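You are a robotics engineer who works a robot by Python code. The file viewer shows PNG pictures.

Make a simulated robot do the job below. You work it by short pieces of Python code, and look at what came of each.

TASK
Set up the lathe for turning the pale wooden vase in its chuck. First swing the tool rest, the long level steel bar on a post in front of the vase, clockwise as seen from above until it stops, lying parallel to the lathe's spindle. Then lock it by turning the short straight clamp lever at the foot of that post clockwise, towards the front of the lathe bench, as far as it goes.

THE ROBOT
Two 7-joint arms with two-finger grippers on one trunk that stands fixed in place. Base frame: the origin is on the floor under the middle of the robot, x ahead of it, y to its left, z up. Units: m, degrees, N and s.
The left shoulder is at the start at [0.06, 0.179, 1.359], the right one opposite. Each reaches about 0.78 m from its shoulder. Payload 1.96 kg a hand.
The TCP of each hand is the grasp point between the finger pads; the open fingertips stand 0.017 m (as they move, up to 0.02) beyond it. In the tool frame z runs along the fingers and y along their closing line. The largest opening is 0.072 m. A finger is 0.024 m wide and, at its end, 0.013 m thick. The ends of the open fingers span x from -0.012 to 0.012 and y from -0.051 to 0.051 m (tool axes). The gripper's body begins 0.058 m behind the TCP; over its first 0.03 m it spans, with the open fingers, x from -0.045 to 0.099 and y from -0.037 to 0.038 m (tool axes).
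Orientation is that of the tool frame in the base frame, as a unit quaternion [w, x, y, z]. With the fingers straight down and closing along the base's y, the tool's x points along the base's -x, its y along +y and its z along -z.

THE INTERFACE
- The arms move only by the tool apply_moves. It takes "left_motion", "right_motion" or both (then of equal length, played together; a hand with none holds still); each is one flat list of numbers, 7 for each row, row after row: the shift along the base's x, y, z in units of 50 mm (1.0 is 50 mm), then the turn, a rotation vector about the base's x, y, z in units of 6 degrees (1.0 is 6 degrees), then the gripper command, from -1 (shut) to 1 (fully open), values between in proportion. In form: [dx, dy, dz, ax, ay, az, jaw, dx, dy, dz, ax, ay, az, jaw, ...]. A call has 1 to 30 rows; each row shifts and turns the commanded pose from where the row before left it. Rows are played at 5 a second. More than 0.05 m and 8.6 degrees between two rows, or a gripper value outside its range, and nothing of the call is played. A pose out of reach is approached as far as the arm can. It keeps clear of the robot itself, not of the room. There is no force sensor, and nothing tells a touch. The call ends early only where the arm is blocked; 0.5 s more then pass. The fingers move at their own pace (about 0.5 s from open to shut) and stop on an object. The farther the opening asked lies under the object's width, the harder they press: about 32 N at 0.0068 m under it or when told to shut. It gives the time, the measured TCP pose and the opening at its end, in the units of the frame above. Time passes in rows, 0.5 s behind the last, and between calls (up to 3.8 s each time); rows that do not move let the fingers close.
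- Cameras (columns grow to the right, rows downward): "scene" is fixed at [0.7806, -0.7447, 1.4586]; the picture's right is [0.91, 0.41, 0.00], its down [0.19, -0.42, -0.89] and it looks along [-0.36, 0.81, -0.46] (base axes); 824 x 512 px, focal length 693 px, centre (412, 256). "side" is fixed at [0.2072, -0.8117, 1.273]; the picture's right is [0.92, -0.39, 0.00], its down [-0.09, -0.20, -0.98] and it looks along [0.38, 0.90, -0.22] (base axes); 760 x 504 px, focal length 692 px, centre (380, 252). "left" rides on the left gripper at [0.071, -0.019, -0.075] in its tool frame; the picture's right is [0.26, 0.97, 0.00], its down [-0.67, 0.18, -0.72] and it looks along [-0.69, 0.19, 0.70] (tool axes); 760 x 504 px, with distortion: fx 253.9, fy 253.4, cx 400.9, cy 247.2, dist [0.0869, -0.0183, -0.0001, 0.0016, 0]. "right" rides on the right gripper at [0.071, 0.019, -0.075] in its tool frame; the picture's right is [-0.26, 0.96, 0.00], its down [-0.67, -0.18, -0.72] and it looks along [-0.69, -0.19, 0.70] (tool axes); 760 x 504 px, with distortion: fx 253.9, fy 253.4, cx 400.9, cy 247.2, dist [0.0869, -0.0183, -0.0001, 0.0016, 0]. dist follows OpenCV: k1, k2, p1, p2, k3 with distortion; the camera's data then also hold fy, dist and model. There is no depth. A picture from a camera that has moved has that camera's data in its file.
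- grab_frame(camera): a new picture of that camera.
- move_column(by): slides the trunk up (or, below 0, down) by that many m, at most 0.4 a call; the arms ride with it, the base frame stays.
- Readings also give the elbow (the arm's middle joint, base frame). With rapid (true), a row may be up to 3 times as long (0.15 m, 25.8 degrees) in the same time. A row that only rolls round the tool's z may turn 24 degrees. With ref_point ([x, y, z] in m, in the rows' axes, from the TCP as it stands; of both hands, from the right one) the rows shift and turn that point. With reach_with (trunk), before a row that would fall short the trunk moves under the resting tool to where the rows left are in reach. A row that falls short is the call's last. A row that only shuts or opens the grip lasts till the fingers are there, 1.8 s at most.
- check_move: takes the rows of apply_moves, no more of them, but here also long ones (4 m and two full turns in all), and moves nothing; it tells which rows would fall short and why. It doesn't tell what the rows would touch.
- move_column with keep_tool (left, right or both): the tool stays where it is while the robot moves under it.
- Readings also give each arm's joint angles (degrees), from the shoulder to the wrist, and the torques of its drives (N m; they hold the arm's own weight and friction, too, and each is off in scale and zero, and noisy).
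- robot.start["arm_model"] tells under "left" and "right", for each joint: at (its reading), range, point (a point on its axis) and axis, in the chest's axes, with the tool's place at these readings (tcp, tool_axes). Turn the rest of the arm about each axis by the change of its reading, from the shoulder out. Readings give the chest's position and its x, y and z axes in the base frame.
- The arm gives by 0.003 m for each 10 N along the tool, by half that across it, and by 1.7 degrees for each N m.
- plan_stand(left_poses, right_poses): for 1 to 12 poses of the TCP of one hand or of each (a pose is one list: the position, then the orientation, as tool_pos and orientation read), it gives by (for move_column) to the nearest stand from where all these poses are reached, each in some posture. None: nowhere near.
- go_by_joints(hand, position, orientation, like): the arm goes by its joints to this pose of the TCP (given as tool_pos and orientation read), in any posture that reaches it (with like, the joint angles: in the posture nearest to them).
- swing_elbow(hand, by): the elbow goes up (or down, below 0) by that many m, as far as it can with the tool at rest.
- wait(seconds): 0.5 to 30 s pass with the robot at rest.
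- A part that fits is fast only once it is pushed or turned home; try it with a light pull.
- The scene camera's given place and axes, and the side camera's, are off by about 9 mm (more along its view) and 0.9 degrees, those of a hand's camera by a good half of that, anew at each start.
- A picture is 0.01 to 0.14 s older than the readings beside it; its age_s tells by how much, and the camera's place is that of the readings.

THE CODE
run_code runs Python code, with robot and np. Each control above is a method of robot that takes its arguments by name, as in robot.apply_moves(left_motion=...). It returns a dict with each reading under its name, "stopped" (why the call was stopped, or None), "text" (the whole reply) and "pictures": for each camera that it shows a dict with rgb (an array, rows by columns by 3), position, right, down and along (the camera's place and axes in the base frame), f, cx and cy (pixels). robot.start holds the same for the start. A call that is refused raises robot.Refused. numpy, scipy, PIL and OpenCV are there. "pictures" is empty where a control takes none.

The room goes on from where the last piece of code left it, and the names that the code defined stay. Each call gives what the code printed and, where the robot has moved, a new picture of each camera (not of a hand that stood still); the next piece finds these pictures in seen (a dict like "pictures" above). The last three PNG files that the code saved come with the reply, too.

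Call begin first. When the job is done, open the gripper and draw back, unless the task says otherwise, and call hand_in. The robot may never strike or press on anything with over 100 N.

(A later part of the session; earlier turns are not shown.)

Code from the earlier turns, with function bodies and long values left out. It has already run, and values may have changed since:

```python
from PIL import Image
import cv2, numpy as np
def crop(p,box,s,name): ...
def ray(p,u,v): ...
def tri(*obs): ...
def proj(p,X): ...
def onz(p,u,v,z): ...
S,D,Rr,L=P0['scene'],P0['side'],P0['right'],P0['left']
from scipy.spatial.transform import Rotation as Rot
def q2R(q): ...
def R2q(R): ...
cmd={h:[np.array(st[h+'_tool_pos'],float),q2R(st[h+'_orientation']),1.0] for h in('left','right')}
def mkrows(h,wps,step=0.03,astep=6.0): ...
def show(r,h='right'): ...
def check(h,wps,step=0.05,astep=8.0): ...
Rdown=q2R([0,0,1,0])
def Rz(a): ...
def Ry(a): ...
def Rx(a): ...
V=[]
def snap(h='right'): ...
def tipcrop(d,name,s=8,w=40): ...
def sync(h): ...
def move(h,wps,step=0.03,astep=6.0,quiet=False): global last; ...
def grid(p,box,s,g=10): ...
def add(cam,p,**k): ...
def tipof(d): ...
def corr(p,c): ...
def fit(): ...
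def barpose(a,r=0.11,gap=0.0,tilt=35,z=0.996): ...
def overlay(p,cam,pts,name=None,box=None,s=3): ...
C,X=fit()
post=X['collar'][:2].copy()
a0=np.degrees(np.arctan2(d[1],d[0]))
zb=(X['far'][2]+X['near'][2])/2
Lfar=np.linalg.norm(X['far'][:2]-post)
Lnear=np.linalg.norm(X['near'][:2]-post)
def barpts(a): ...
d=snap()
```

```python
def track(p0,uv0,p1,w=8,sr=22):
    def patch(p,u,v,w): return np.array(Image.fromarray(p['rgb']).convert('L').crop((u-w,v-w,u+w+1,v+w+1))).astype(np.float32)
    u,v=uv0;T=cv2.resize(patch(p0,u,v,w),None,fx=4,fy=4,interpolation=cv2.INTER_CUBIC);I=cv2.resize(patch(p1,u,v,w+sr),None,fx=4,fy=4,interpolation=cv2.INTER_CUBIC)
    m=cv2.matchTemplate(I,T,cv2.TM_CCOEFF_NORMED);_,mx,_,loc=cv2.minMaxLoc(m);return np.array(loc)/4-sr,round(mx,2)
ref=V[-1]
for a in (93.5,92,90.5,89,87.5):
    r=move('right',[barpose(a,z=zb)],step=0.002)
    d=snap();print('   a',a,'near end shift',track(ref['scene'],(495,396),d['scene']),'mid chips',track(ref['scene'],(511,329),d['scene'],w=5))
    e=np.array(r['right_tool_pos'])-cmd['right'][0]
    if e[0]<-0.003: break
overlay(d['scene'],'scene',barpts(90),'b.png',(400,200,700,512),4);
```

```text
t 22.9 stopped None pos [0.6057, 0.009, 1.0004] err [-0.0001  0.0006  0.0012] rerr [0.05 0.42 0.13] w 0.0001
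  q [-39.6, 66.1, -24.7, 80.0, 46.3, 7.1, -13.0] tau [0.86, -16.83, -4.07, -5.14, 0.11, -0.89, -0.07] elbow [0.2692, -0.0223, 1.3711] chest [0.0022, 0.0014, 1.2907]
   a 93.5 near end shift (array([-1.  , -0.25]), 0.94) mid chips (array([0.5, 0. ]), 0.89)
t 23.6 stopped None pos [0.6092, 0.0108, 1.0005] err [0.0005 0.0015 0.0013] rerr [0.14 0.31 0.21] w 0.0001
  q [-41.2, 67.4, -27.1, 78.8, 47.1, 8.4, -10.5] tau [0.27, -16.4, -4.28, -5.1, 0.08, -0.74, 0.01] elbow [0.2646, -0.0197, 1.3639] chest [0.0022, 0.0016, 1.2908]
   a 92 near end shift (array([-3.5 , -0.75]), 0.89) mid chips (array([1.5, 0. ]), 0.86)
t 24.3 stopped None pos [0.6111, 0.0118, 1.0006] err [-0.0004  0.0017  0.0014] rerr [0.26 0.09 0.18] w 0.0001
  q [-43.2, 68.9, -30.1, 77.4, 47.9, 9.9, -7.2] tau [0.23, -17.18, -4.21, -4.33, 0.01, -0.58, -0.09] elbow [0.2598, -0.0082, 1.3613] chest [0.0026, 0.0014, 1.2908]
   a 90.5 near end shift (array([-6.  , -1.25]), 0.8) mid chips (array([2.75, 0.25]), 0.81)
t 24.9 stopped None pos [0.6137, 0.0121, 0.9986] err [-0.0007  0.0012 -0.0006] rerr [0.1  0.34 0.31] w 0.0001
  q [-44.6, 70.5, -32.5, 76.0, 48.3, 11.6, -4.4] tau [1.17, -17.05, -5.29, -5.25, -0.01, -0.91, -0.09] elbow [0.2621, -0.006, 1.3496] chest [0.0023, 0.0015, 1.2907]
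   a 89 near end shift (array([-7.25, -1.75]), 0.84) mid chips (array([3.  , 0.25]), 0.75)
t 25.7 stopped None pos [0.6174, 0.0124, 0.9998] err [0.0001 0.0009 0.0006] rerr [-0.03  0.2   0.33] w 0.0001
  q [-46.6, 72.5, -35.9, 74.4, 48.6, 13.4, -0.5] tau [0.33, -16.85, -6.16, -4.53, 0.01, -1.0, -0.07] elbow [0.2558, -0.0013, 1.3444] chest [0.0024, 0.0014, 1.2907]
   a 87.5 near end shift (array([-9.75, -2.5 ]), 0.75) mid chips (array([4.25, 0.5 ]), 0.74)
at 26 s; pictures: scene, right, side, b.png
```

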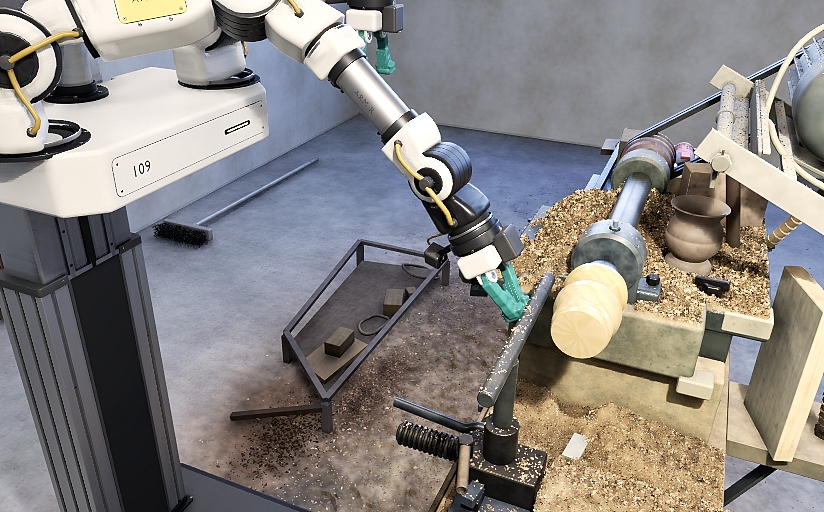

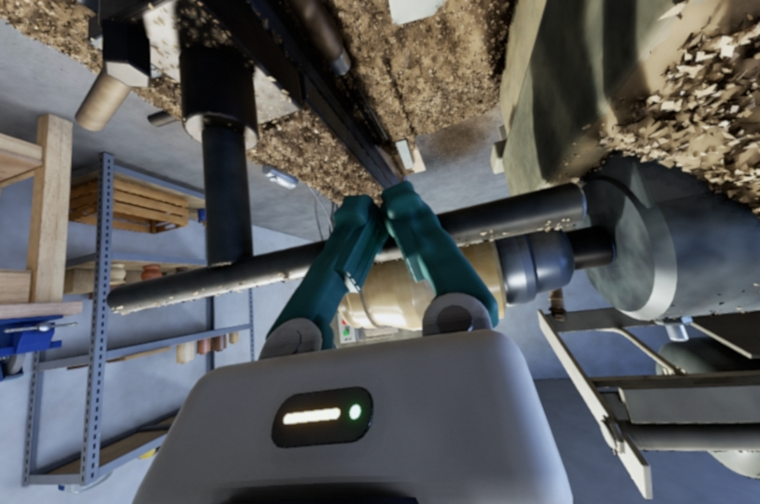

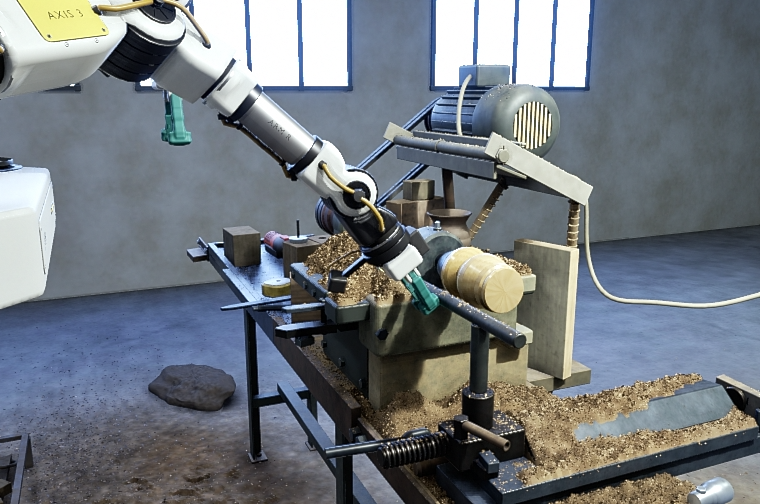

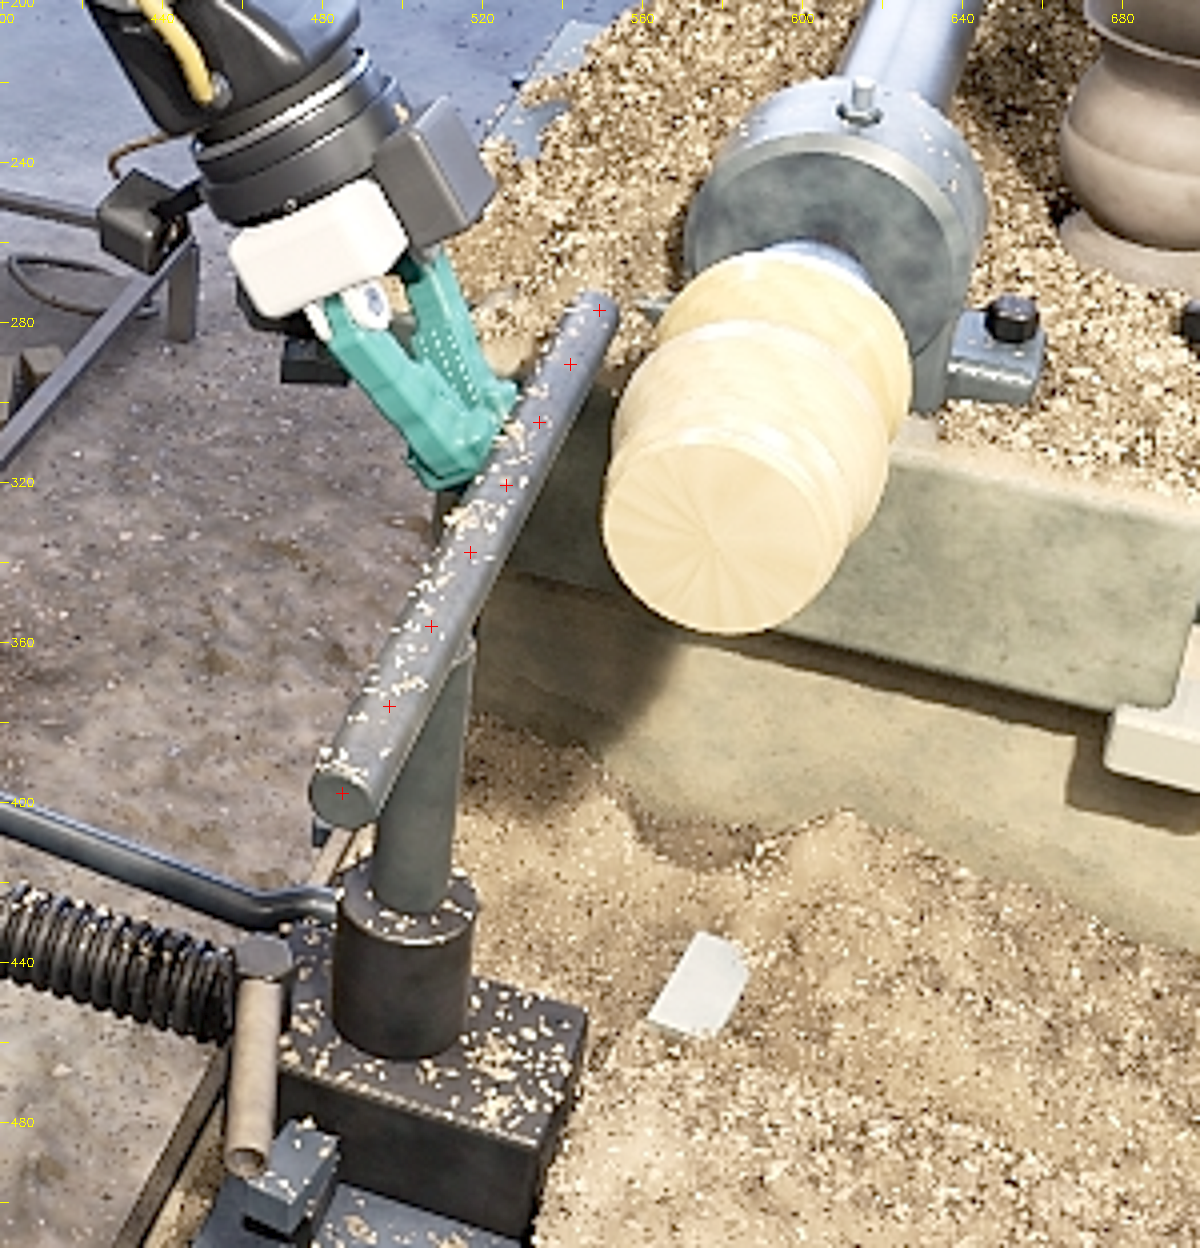

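```python
ref=V[-1]
for i in range(3):
    r=move('right',[(cmd['right'][0]+[0.002,0,0],None)],step=0.002)
    d=snap();print('   near end shift',track(ref['scene'],(485,394),d['scene']),'far end',track(ref['scene'],(548,279),d['scene'],w=7,sr=10))
    e=np.array(r['right_tool_pos'])-cmd['right'][0]
    if e[0]<-0.003: break
overlay(d['scene'],'scene',barpts(90),'b.png',(400,200,700,512),4);
```

```text
t 26.1 stopped None pos [0.6179, 0.0125, 0.9997] err [-0.0014  0.001   0.0005] rerr [-0.03  0.2   0.33] w 0.0001
  q [-46.5, 72.8, -36.1, 74.0, 48.6, 13.6, -0.2] tau [1.2, -17.51, -6.27, -5.52, -0.03, -1.26, 0.0] elbow [0.2564, -0.0012, 1.343] chest [0.0018, 0.0013, 1.2908]
   near end shift (array([-0.5,  0. ]), 0.92) far end (array([1., 0.]), 0.83)
t 26.7 stopped None pos [0.6188, 0.0133, 0.9996] err [-0.0025  0.0018  0.0004] rerr [-0.14  0.31  0.29] w 0.0001
  q [-46.3, 73.2, -36.3, 73.2, 48.4, 14.4, 0.0] tau [1.81, -18.97, -7.54, -6.22, -0.02, -1.93, -0.02] elbow [0.2598, -0.0009, 1.3431] chest [0.0007, 0.0008, 1.2891]
   near end shift (array([-0.5,  0. ]), 0.92) far end (array([1., 0.]), 0.83)
t 27.1 stopped None pos [0.6188, 0.0133, 0.9997] err [-0.0045  0.0018  0.0005] rerr [-0.17  0.45  0.4 ] w 0.0001
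  q [-46.2, 73.3, -36.3, 72.9, 48.4, 14.6, 0.0] tau [2.91, -19.93, -8.24, -6.53, 0.02, -2.33, -0.08] elbow [0.2598, -0.0009, 1.3431] chest [-0.0005, 0.0012, 1.2915]
   near end shift (array([-0.5,  0. ]), 0.92) far end (array([1., 0.]), 0.83)
at 27 s; pictures: scene, side, b.png
```

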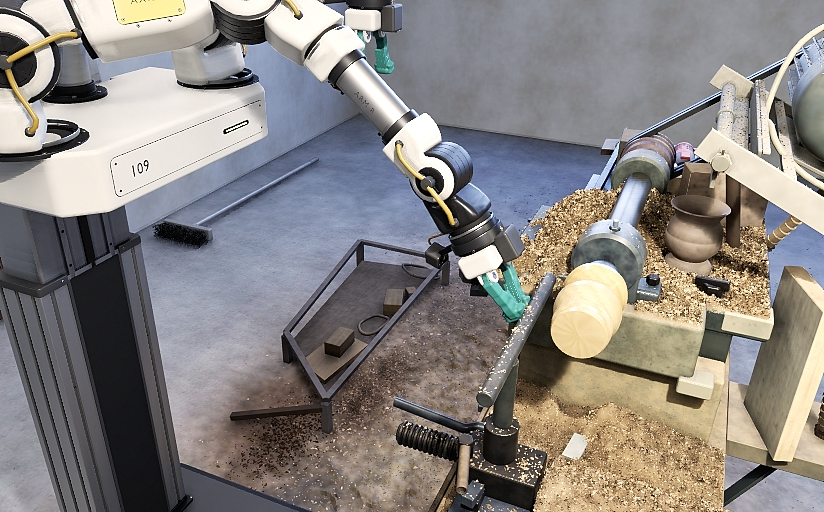

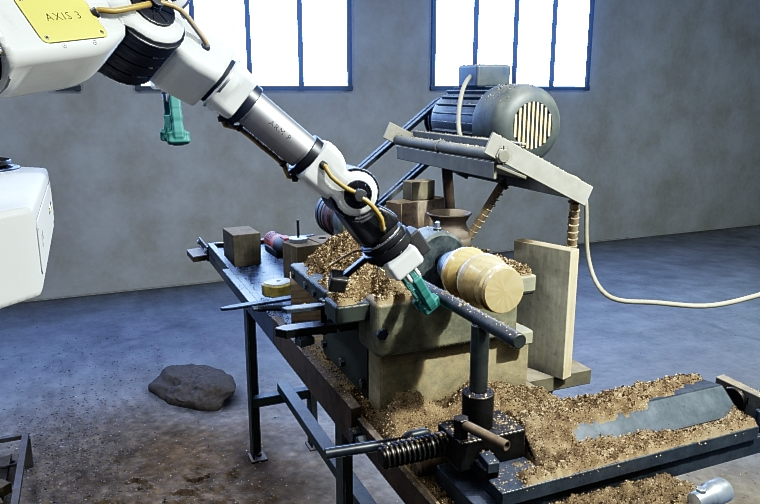

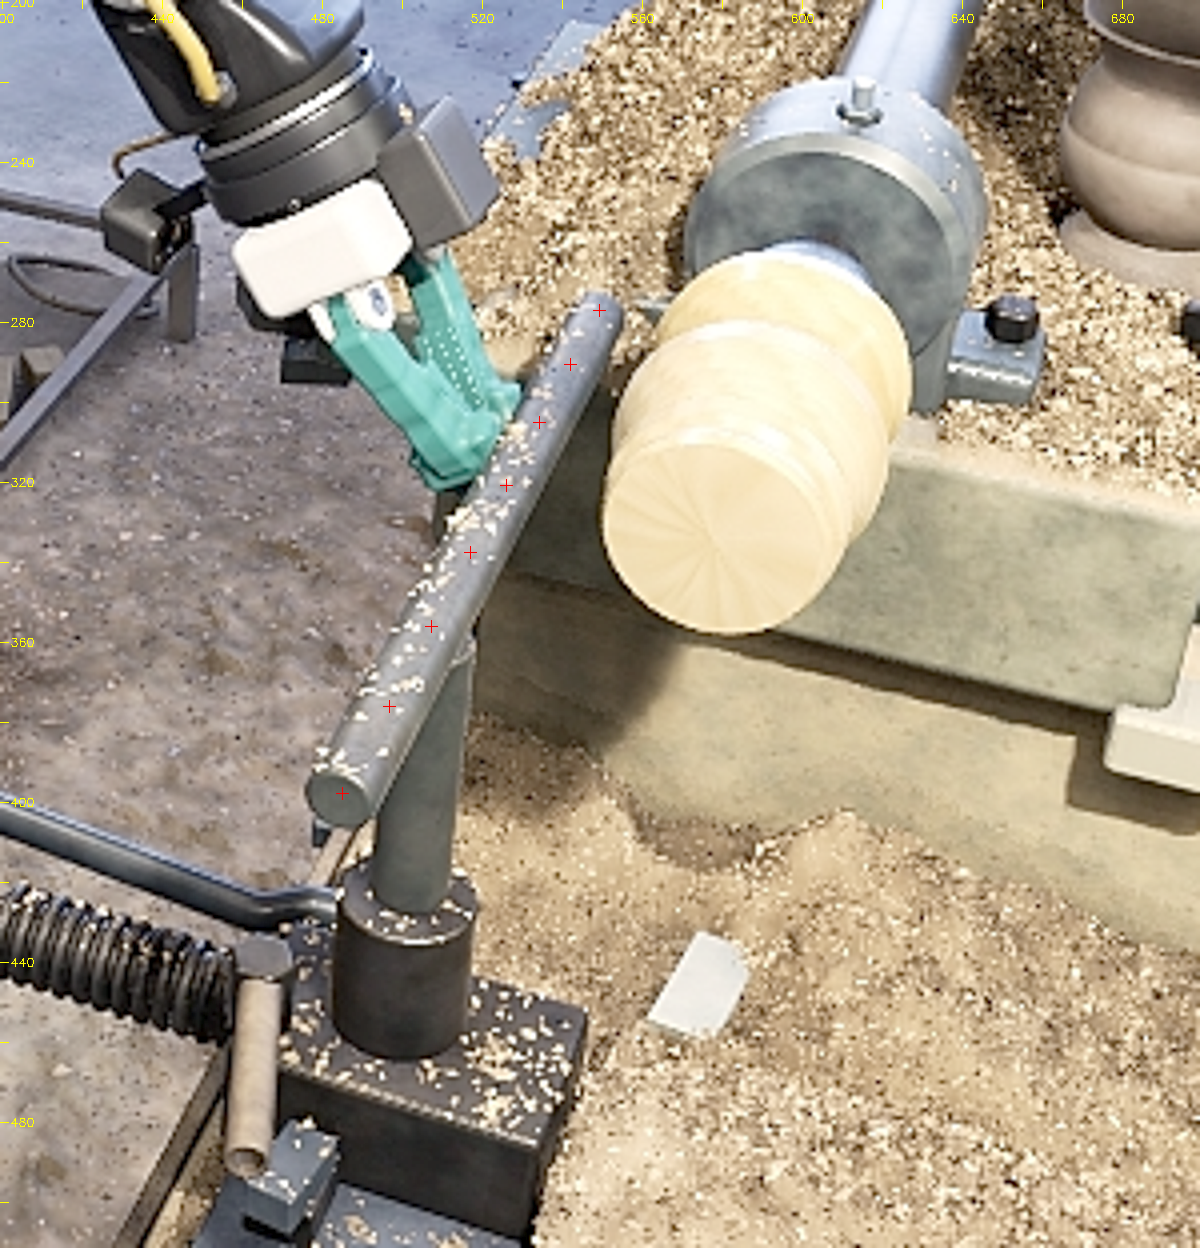

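```python
barref=V[-1]
move('right',[(cmd['right'][0]+[-0.02,0,0],None)],step=0.007)
move('right',[([0.54,-0.05,1.02],Rz(10)*Ry(-33)*Rdown),([0.51,-0.2,1.02],Rz(30)*Ry(-30)*Rdown)])
d=snap();print('bar shift',track(barref['scene'],(485,394),d['scene']))
Sc,Dc=corr(S,C['scene']),corr(D,C['side'])
print('small block corners',tri((Sc,484,485),(Dc,498,461.5)),tri((Sc,472,500.5),(Dc,487,465)),tri((Sc,461.5,495.5),(Dc,479,452.5)))
print('big block corner',tri((Sc,534,485),(Dc,524,430)),tri((Dc,460,443),(corr(V[4]['right'],C['right']),566.5,187)))
print('screw end',tri((Sc,399,433),(Dc,382,458),(corr(V[3]['right'],C['right']),538.5,133.5)))
hub=X['hub'][:2].copy();zl=X['tip'][2]
def levpose(phi,r=0.058,back=0.004,th=32,psi=-150):
    e=np.array([np.cos(np.radians(phi)),np.sin(np.radians(phi)),0])
    b=np.array([np.sin(np.radians(th))*np.cos(np.radians(psi)),np.sin(np.radians(th))*np.sin(np.radians(psi)),np.cos(np.radians(th))])
    z=-b;y=np.cross(z,e);y/=np.linalg.norm(y);x=np.cross(y,z)
    return (np.r_[hub,zl]+r*e+back*b,Rot.from_matrix(np.array([x,y,z]).T))
ps=[levpose(-75,back=0.06),levpose(-75)]+[levpose(a) for a in(-100,-130,-160,-190)]
for P_,R_ in ps: print(P_.round(3),R_.as_matrix().T.round(2).tolist())
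print(robot.plan_stand(right_poses=[[float(x) for x in P_]+R2q(R_) for P_,R_ in ps])['text'])
check('right',ps,astep=12)
```

```text
t 28.7 stopped None pos [0.6032, 0.0113, 0.999] err [-0.0001 -0.0002 -0.0002] rerr [-0.15 -0.05  0.29] w 0.0001
  q [-47.1, 69.5, -33.6, 79.4, 48.5, 10.3, -2.2] tau [0.33, -16.0, -4.22, -3.52, -0.02, -0.52, -0.04] elbow [0.2542, -0.0005, 1.3554] chest [0.0032, -0.0003, 1.2908]
t 31.9 stopped None pos [0.5107, -0.2012, 1.0205] err [ 0.0007 -0.0012  0.0005] rerr [0.   0.08 0.39] w 0.0001
  q [38.9, 51.0, 31.3, 111.0, -9.1, 3.1, -43.5] tau [0.13, -12.76, 3.84, -3.06, 0.02, -0.31, -0.05] elbow [0.2477, -0.3092, 1.4388] chest [0.0023, -0.001, 1.2906]
bar shift (array([0., 0.]), 1.0)
small block corners (array([ 0.6397, -0.1472,  0.8316]), [0.0077, 0.0077]) (array([ 0.6274, -0.1532,  0.8224]), [0.0029, 0.0029]) (array([ 0.6153, -0.16  ,  0.8401]), [0.0088, 0.0088])
big block corner (array([ 0.6936, -0.1305,  0.8487]), [0.0008, 0.0008]) (array([ 0.6005, -0.1326,  0.8512]), [0.0022, 0.0022])
screw end (array([ 0.5087, -0.0965,  0.8324]), [0.0011, 0.0007, 0.0016])
[ 0.593 -0.192  0.924] [[0.32, -0.94, -0.12], [-0.83, -0.22, -0.52], [0.46, 0.26, -0.85]]
[ 0.619 -0.177  0.877] [[0.32, -0.94, -0.12], [-0.83, -0.22, -0.52], [0.46, 0.26, -0.85]]
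[ 0.594 -0.178  0.877] [[-0.02, -0.95, -0.31], [-0.89, 0.16, -0.43], [0.46, 0.26, -0.85]]
[ 0.567 -0.165  0.877] [[-0.48, -0.73, -0.49], [-0.75, 0.63, -0.21], [0.46, 0.26, -0.85]]
[ 0.549 -0.141  0.877] [[-0.82, -0.24, -0.52], [-0.34, 0.93, 0.11], [0.46, 0.26, -0.85]]
[ 0.547 -0.111  0.877] [[-0.87, 0.31, -0.38], [0.16, 0.91, 0.37], [0.46, 0.26, -0.85]]
by: -0.2
every row is in reach
at 32 s; pictures: scene, right, side
```

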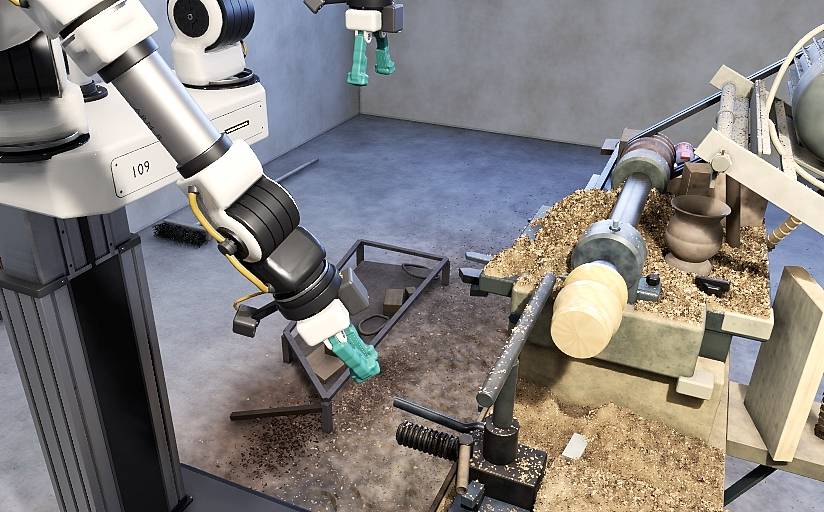

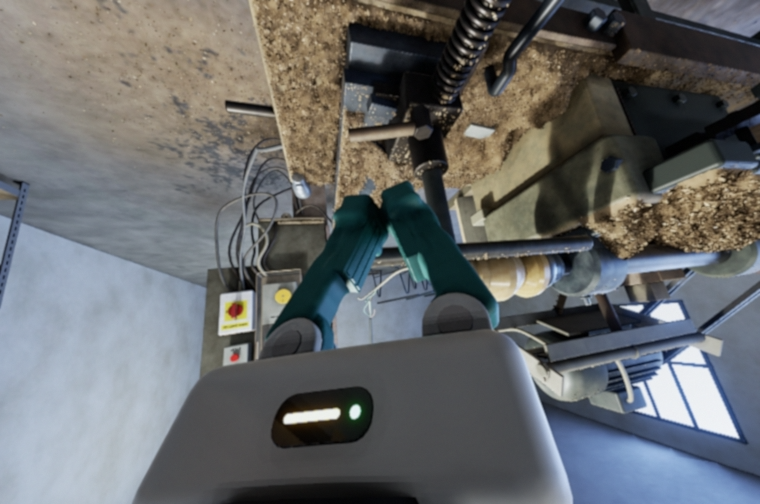

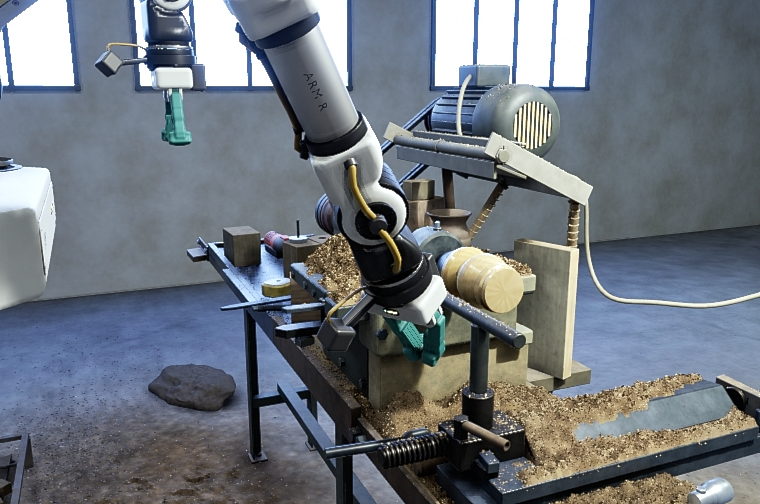

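```python
r=robot.move_column(by=-0.09,keep_tool='right');last=r;show(r);sync('left')
P_,R_=levpose(-75,back=0.11)
move('right',[(P_,R_,0.0)])
P_,R_=levpose(-75,back=0.055)
move('right',[(P_,R_,0.0)],step=0.015)
d=snap()
pts=[X[k] for k in('hub','tip','collar')]+[d['pos'],levpose(-75,back=0)[0]]
overlay(d['right'],'right',pts,'a.png',(200,20,620,340),3)
overlay(d['scene'],'scene',pts,'b.png',(330,260,630,512),4)
overlay(d['side'],'side',pts,'c.png',(340,260,600,504),4);
```

```text
t 33.9 stopped None pos [0.5104, -0.2002, 1.0194] err [ 0.0004 -0.0002 -0.0006] rerr [0.   0.08 0.39] w 0.0001
  q [44.0, 36.4, 37.9, 114.8, -0.6, 13.4, -45.8] tau [0.15, -11.14, 3.22, -4.18, 0.04, -0.35, -0.09] elbow [0.2063, -0.2904, 1.4036] chest [0.0023, -0.0004, 1.203]
t 36.8 stopped None pos [0.5691, -0.2067, 0.9668] err [-0.0011 -0.0016  0.0004] rerr [0.11 0.31 0.3 ] w 0.0358
  q [43.8, 57.4, 42.6, 98.0, -38.3, 15.1, -95.8] tau [0.24, -13.78, 5.66, -3.88, 0.0, -0.48, -0.08] elbow [0.2499, -0.3294, 1.3291] chest [0.0027, -0.0005, 1.203]
t 38.0 stopped None pos [0.5944, -0.1938, 0.9211] err [-0.001  -0.0033  0.0013] rerr [0.11 0.31 0.3 ] w 0.0358
  q [36.5, 66.4, 38.4, 88.0, -39.8, 13.8, -95.2] tau [0.43, -15.4, 5.31, -3.54, 0.0, -0.53, -0.02] elbow [0.2792, -0.3131, 1.2853] chest [0.0014, 0.0003, 1.2033]
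at 38 s; pictures: scene, right, left, side, a.png, b.png, c.png
```

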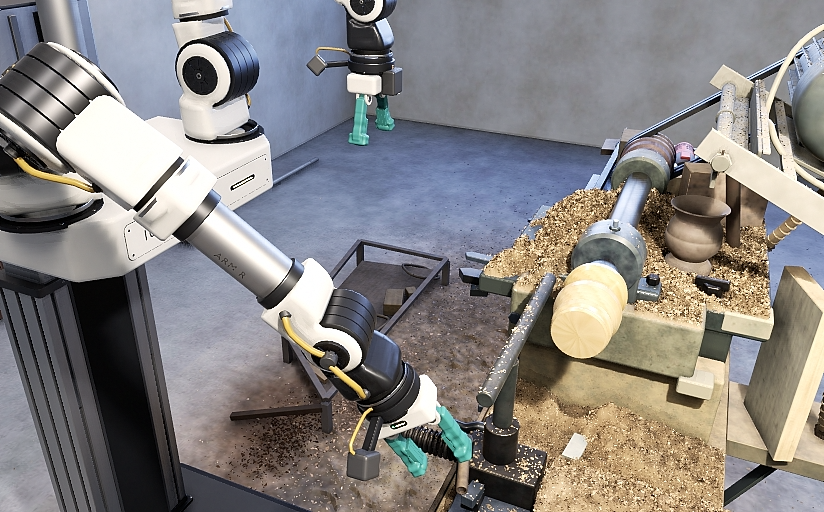

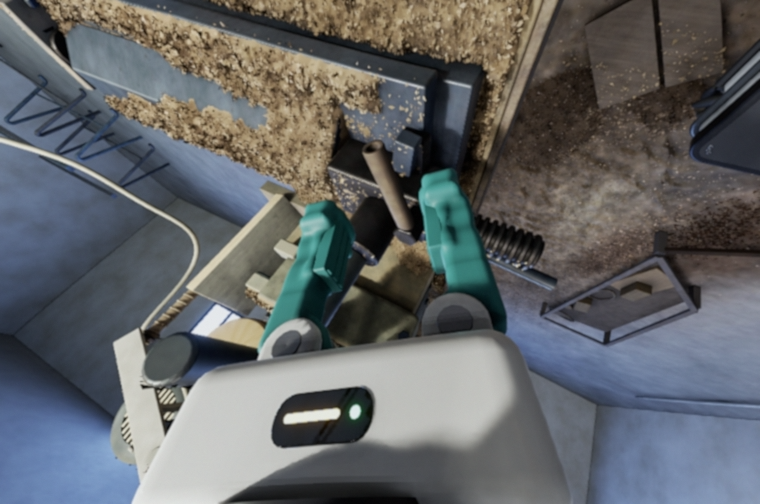

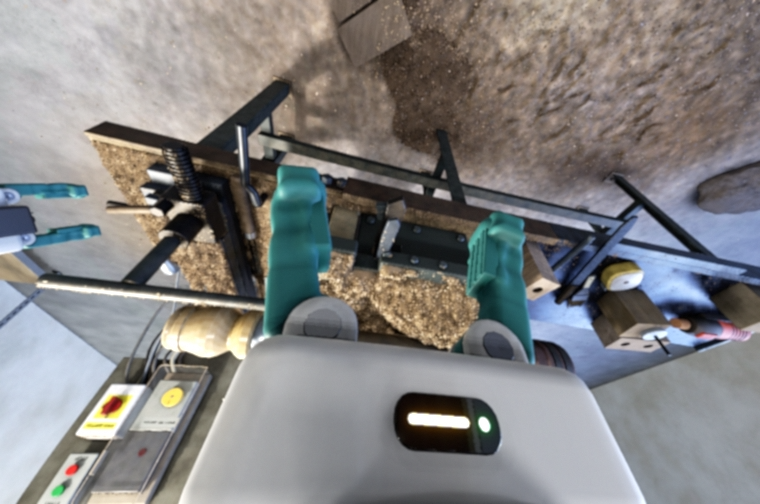

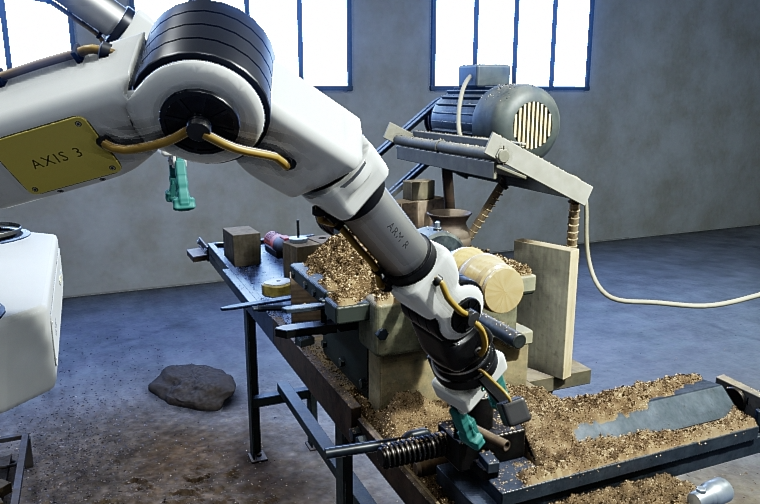

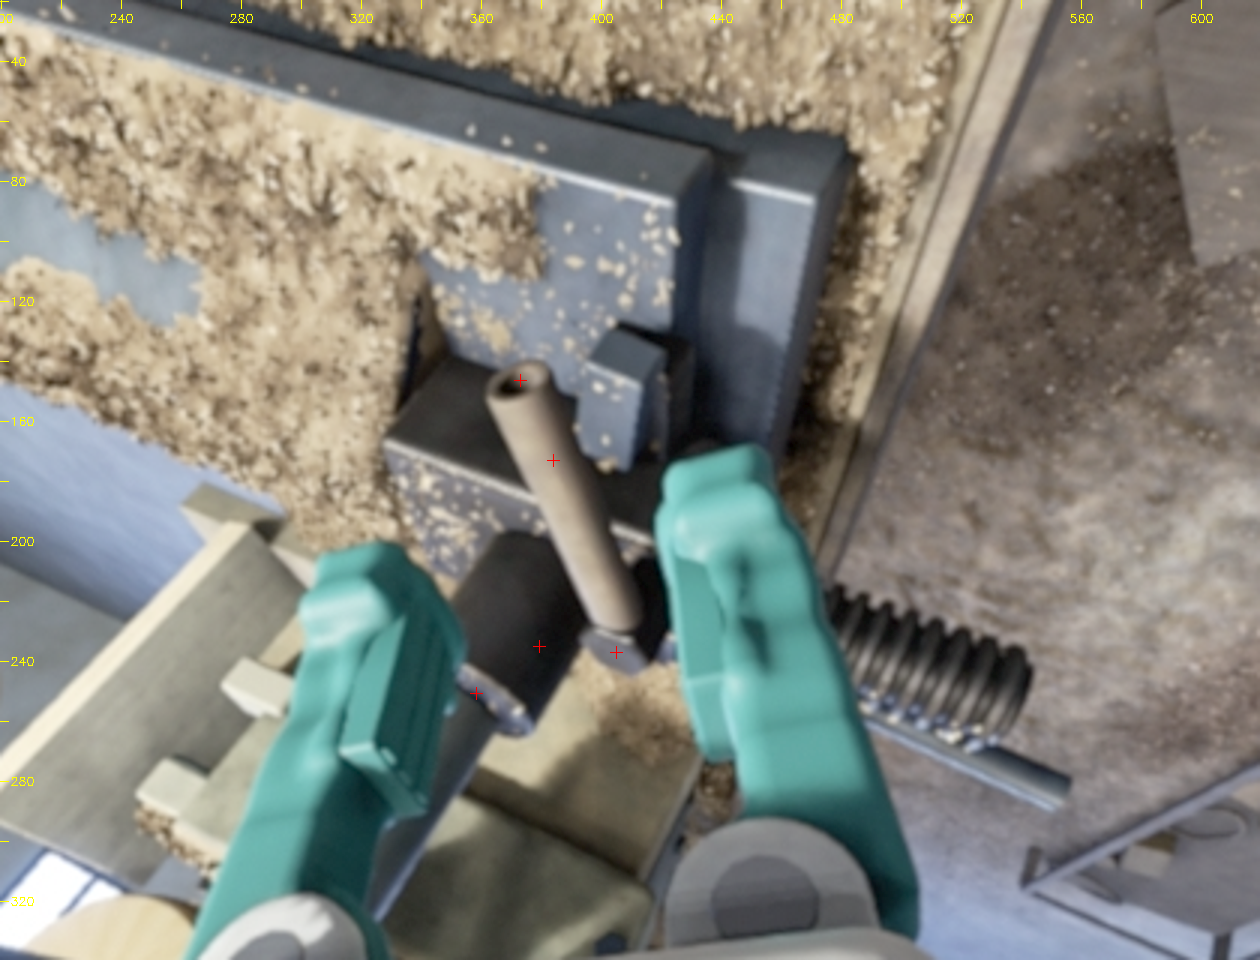

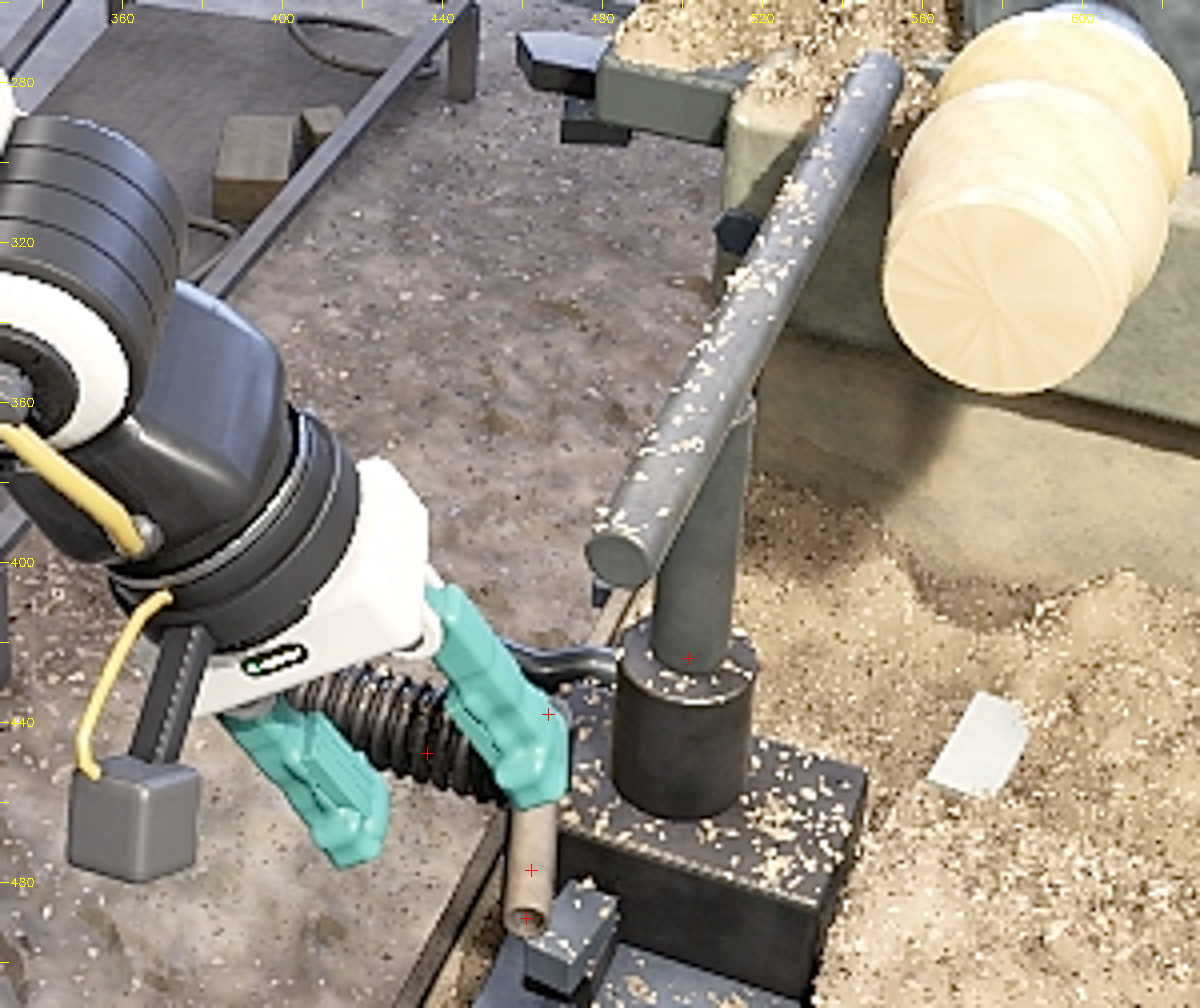

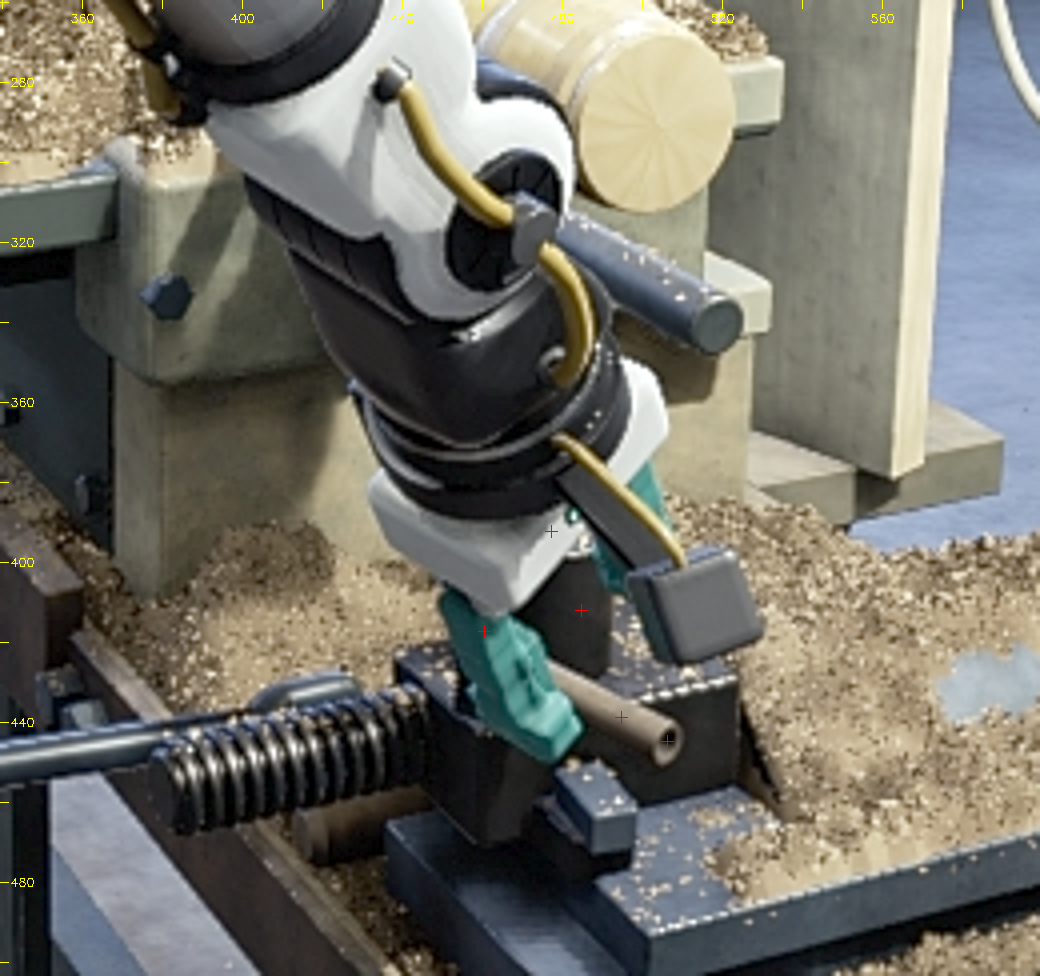

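```python
P_,R_=levpose(-75,back=0.02)
move('right',[(P_+[0,0.001,0],R_,-0.15)],step=0.01)
P_,R_=levpose(-75,back=0.003)
move('right',[(P_+[0,0.001,0],R_,-0.15)],step=0.006)
d=snap();print('bar shift',track(barref['scene'],(485,394),d['scene']))
pts=[X[k] for k in('hub','tip','collar')]+[d['pos'],levpose(-75,back=0)[0]]
overlay(d['right'],'right',pts,'a.png',(200,80,620,400),3)
overlay(d['scene'],'scene',pts,'b.png',(330,300,600,512),4)
overlay(d['side'],'side',pts,'c.png',(360,290,600,504),4);
```

```text
t 39.2 stopped None pos [0.6108, -0.1818, 0.8892] err [-0.0007 -0.0016 -0.0009] rerr [-0.24  0.25  0.37] w 0.031
  q [31.9, 72.5, 36.5, 80.7, -40.4, 13.6, -95.0] tau [-0.12, -15.96, 5.0, -3.05, 0.01, -0.51, -0.01] elbow [0.2955, -0.3, 1.2589] chest [0.0013, 0.0003, 1.2033]
t 40.0 stopped None pos [0.6197, -0.1768, 0.878] err [ 0.0004 -0.0011  0.0023] rerr [-0.24  0.25  0.37] w 0.031
  q [30.4, 76.1, 36.7, 76.1, -40.6, 14.5, -95.9] tau [-0.12, -16.52, 5.3, -3.12, 0.0, -0.53, -0.03] elbow [0.3024, -0.2968, 1.2403] chest [0.0013, 0.0004, 1.2033]
bar shift (array([0., 0.]), 1.0)
at 40 s; pictures: scene, right, side, a.png, b.png, c.png
```

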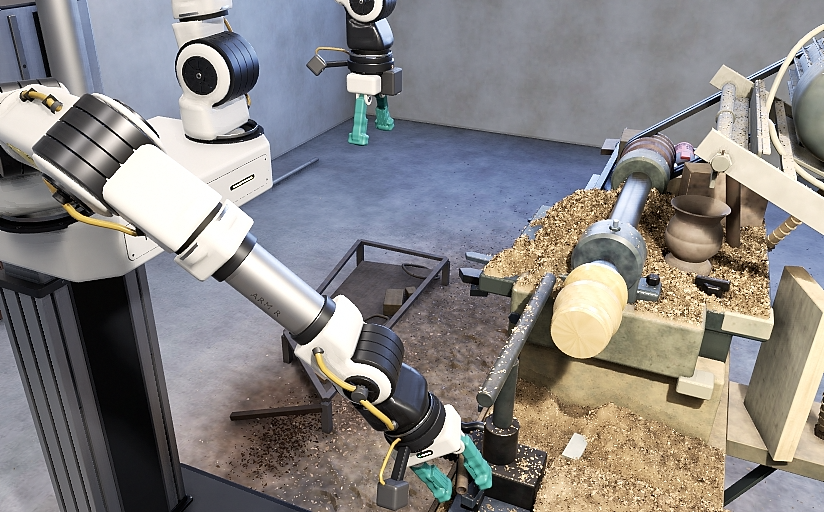

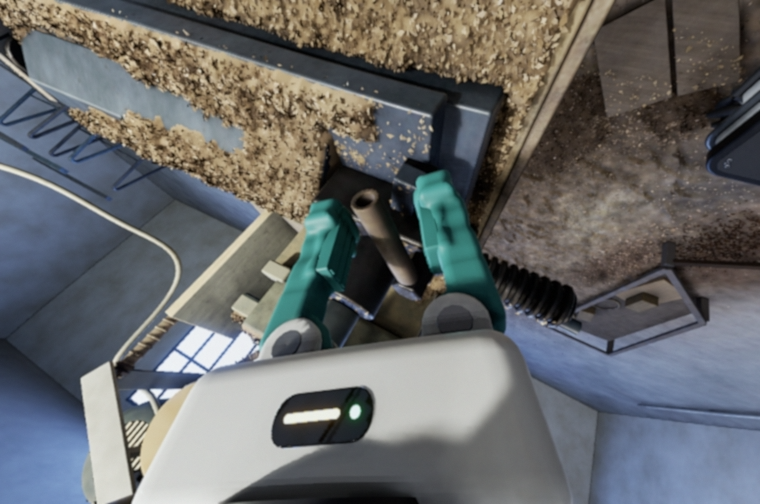

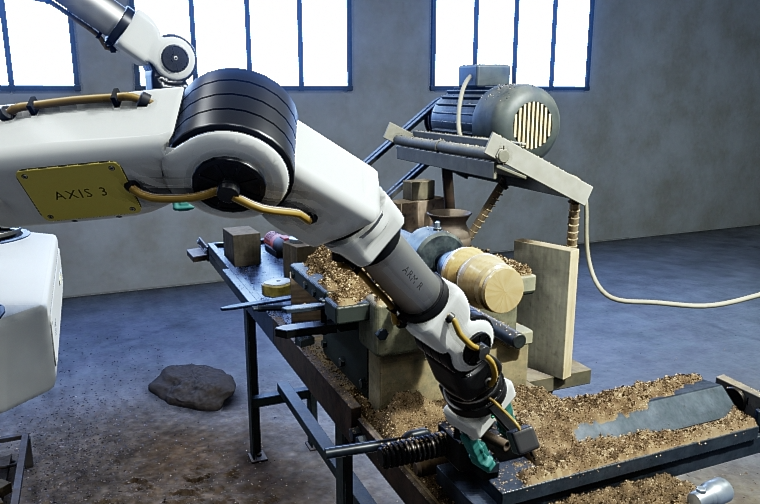

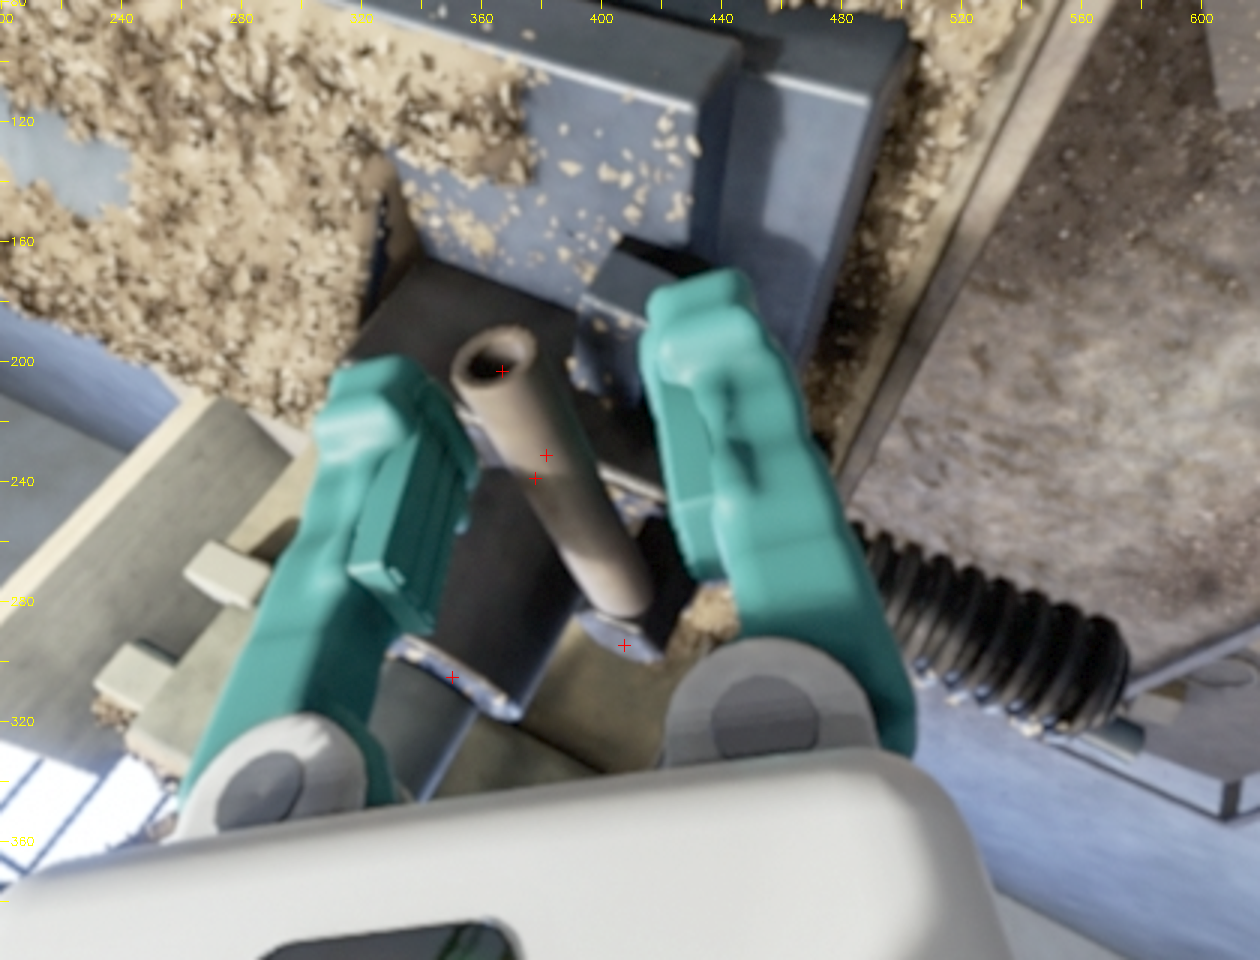

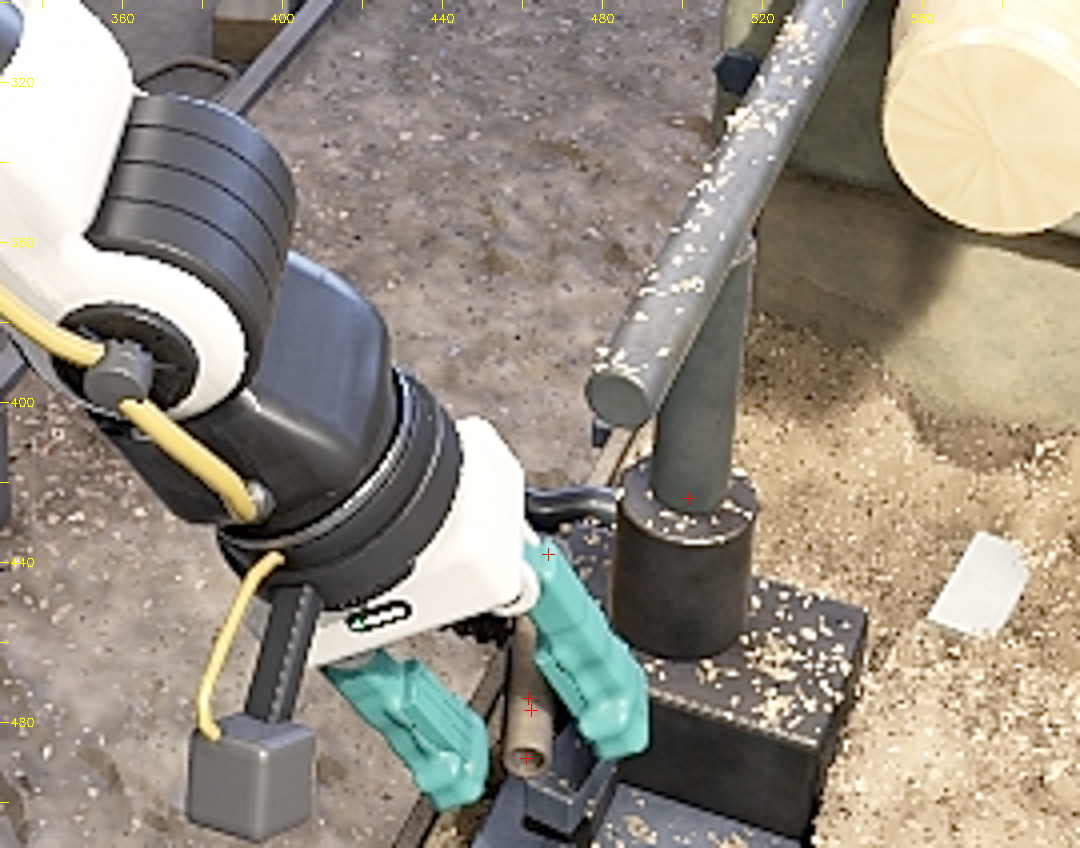

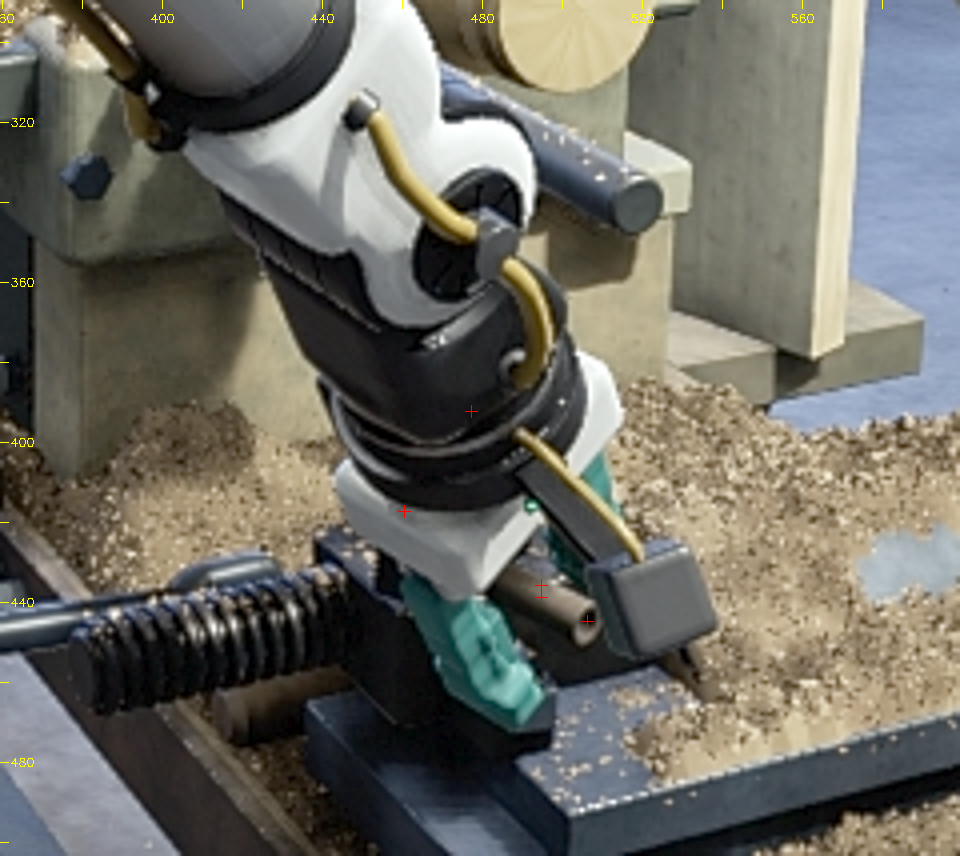

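```python
move('right',[(None,None,-0.5),(None,None,-0.5),(None,None,-0.85),(None,None,-0.85),(None,None,-0.85)])
def levphi(r):
    p=np.array(r['right_tool_pos'])+q2R(r['right_orientation']).apply([0,0,0.004]);a=np.degrees(np.arctan2(p[1]-hub[1],p[0]-hub[0]));return round(a if a<0 else a-360,1),round(np.linalg.norm(p[:2]-hub),4)
print(levphi(last))
r=move('right',[levpose(a,back=0.003) for a in np.linspace(-78,-100,7)]);print(levphi(r))
d=snap();print('bar shift',track(barref['scene'],(485,394),d['scene']))
def levpts(a): return [levpose(a,r=t,back=0)[0] for t in(0,0.025,0.05,0.076)]
overlay(d['right'],'right',levpts(-100),'a.png',(200,80,620,400),3)
overlay(d['scene'],'scene',levpts(-100),'b.png',(330,300,600,512),4);
```

```text
t 41.8 stopped None pos [0.62, -0.1766, 0.8782] err [ 0.0007 -0.0009  0.0025] rerr [-0.1   0.23  0.14] w 0.0103
  q [30.4, 76.1, 36.7, 76.2, -40.6, 14.4, -95.8] tau [2.44, -15.79, 3.72, -2.36, -0.16, 0.02, -0.16] elbow [0.3024, -0.2968, 1.2403] chest [0.0016, 0.0006, 1.2033]
(np.float64(-73.8), np.float64(0.0579))
t 43.8 stopped None pos [0.5941, -0.1793, 0.8751] err [-0.0001 -0.0015 -0.0006] rerr [-0.18  0.05  0.17] w 0.0101
  q [29.7, 70.7, 31.1, 84.8, -30.8, 7.7, -78.7] tau [0.96, -16.3, 3.64, -1.44, -0.06, 0.32, -0.15] elbow [0.2967, -0.2933, 1.2659] chest [0.0039, 0.0007, 1.2027]
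(np.float64(-99.5), np.float64(0.0591))
bar shift (array([0., 0.]), 1.0)
at 44 s; pictures: scene, right, side, a.png, b.png
```

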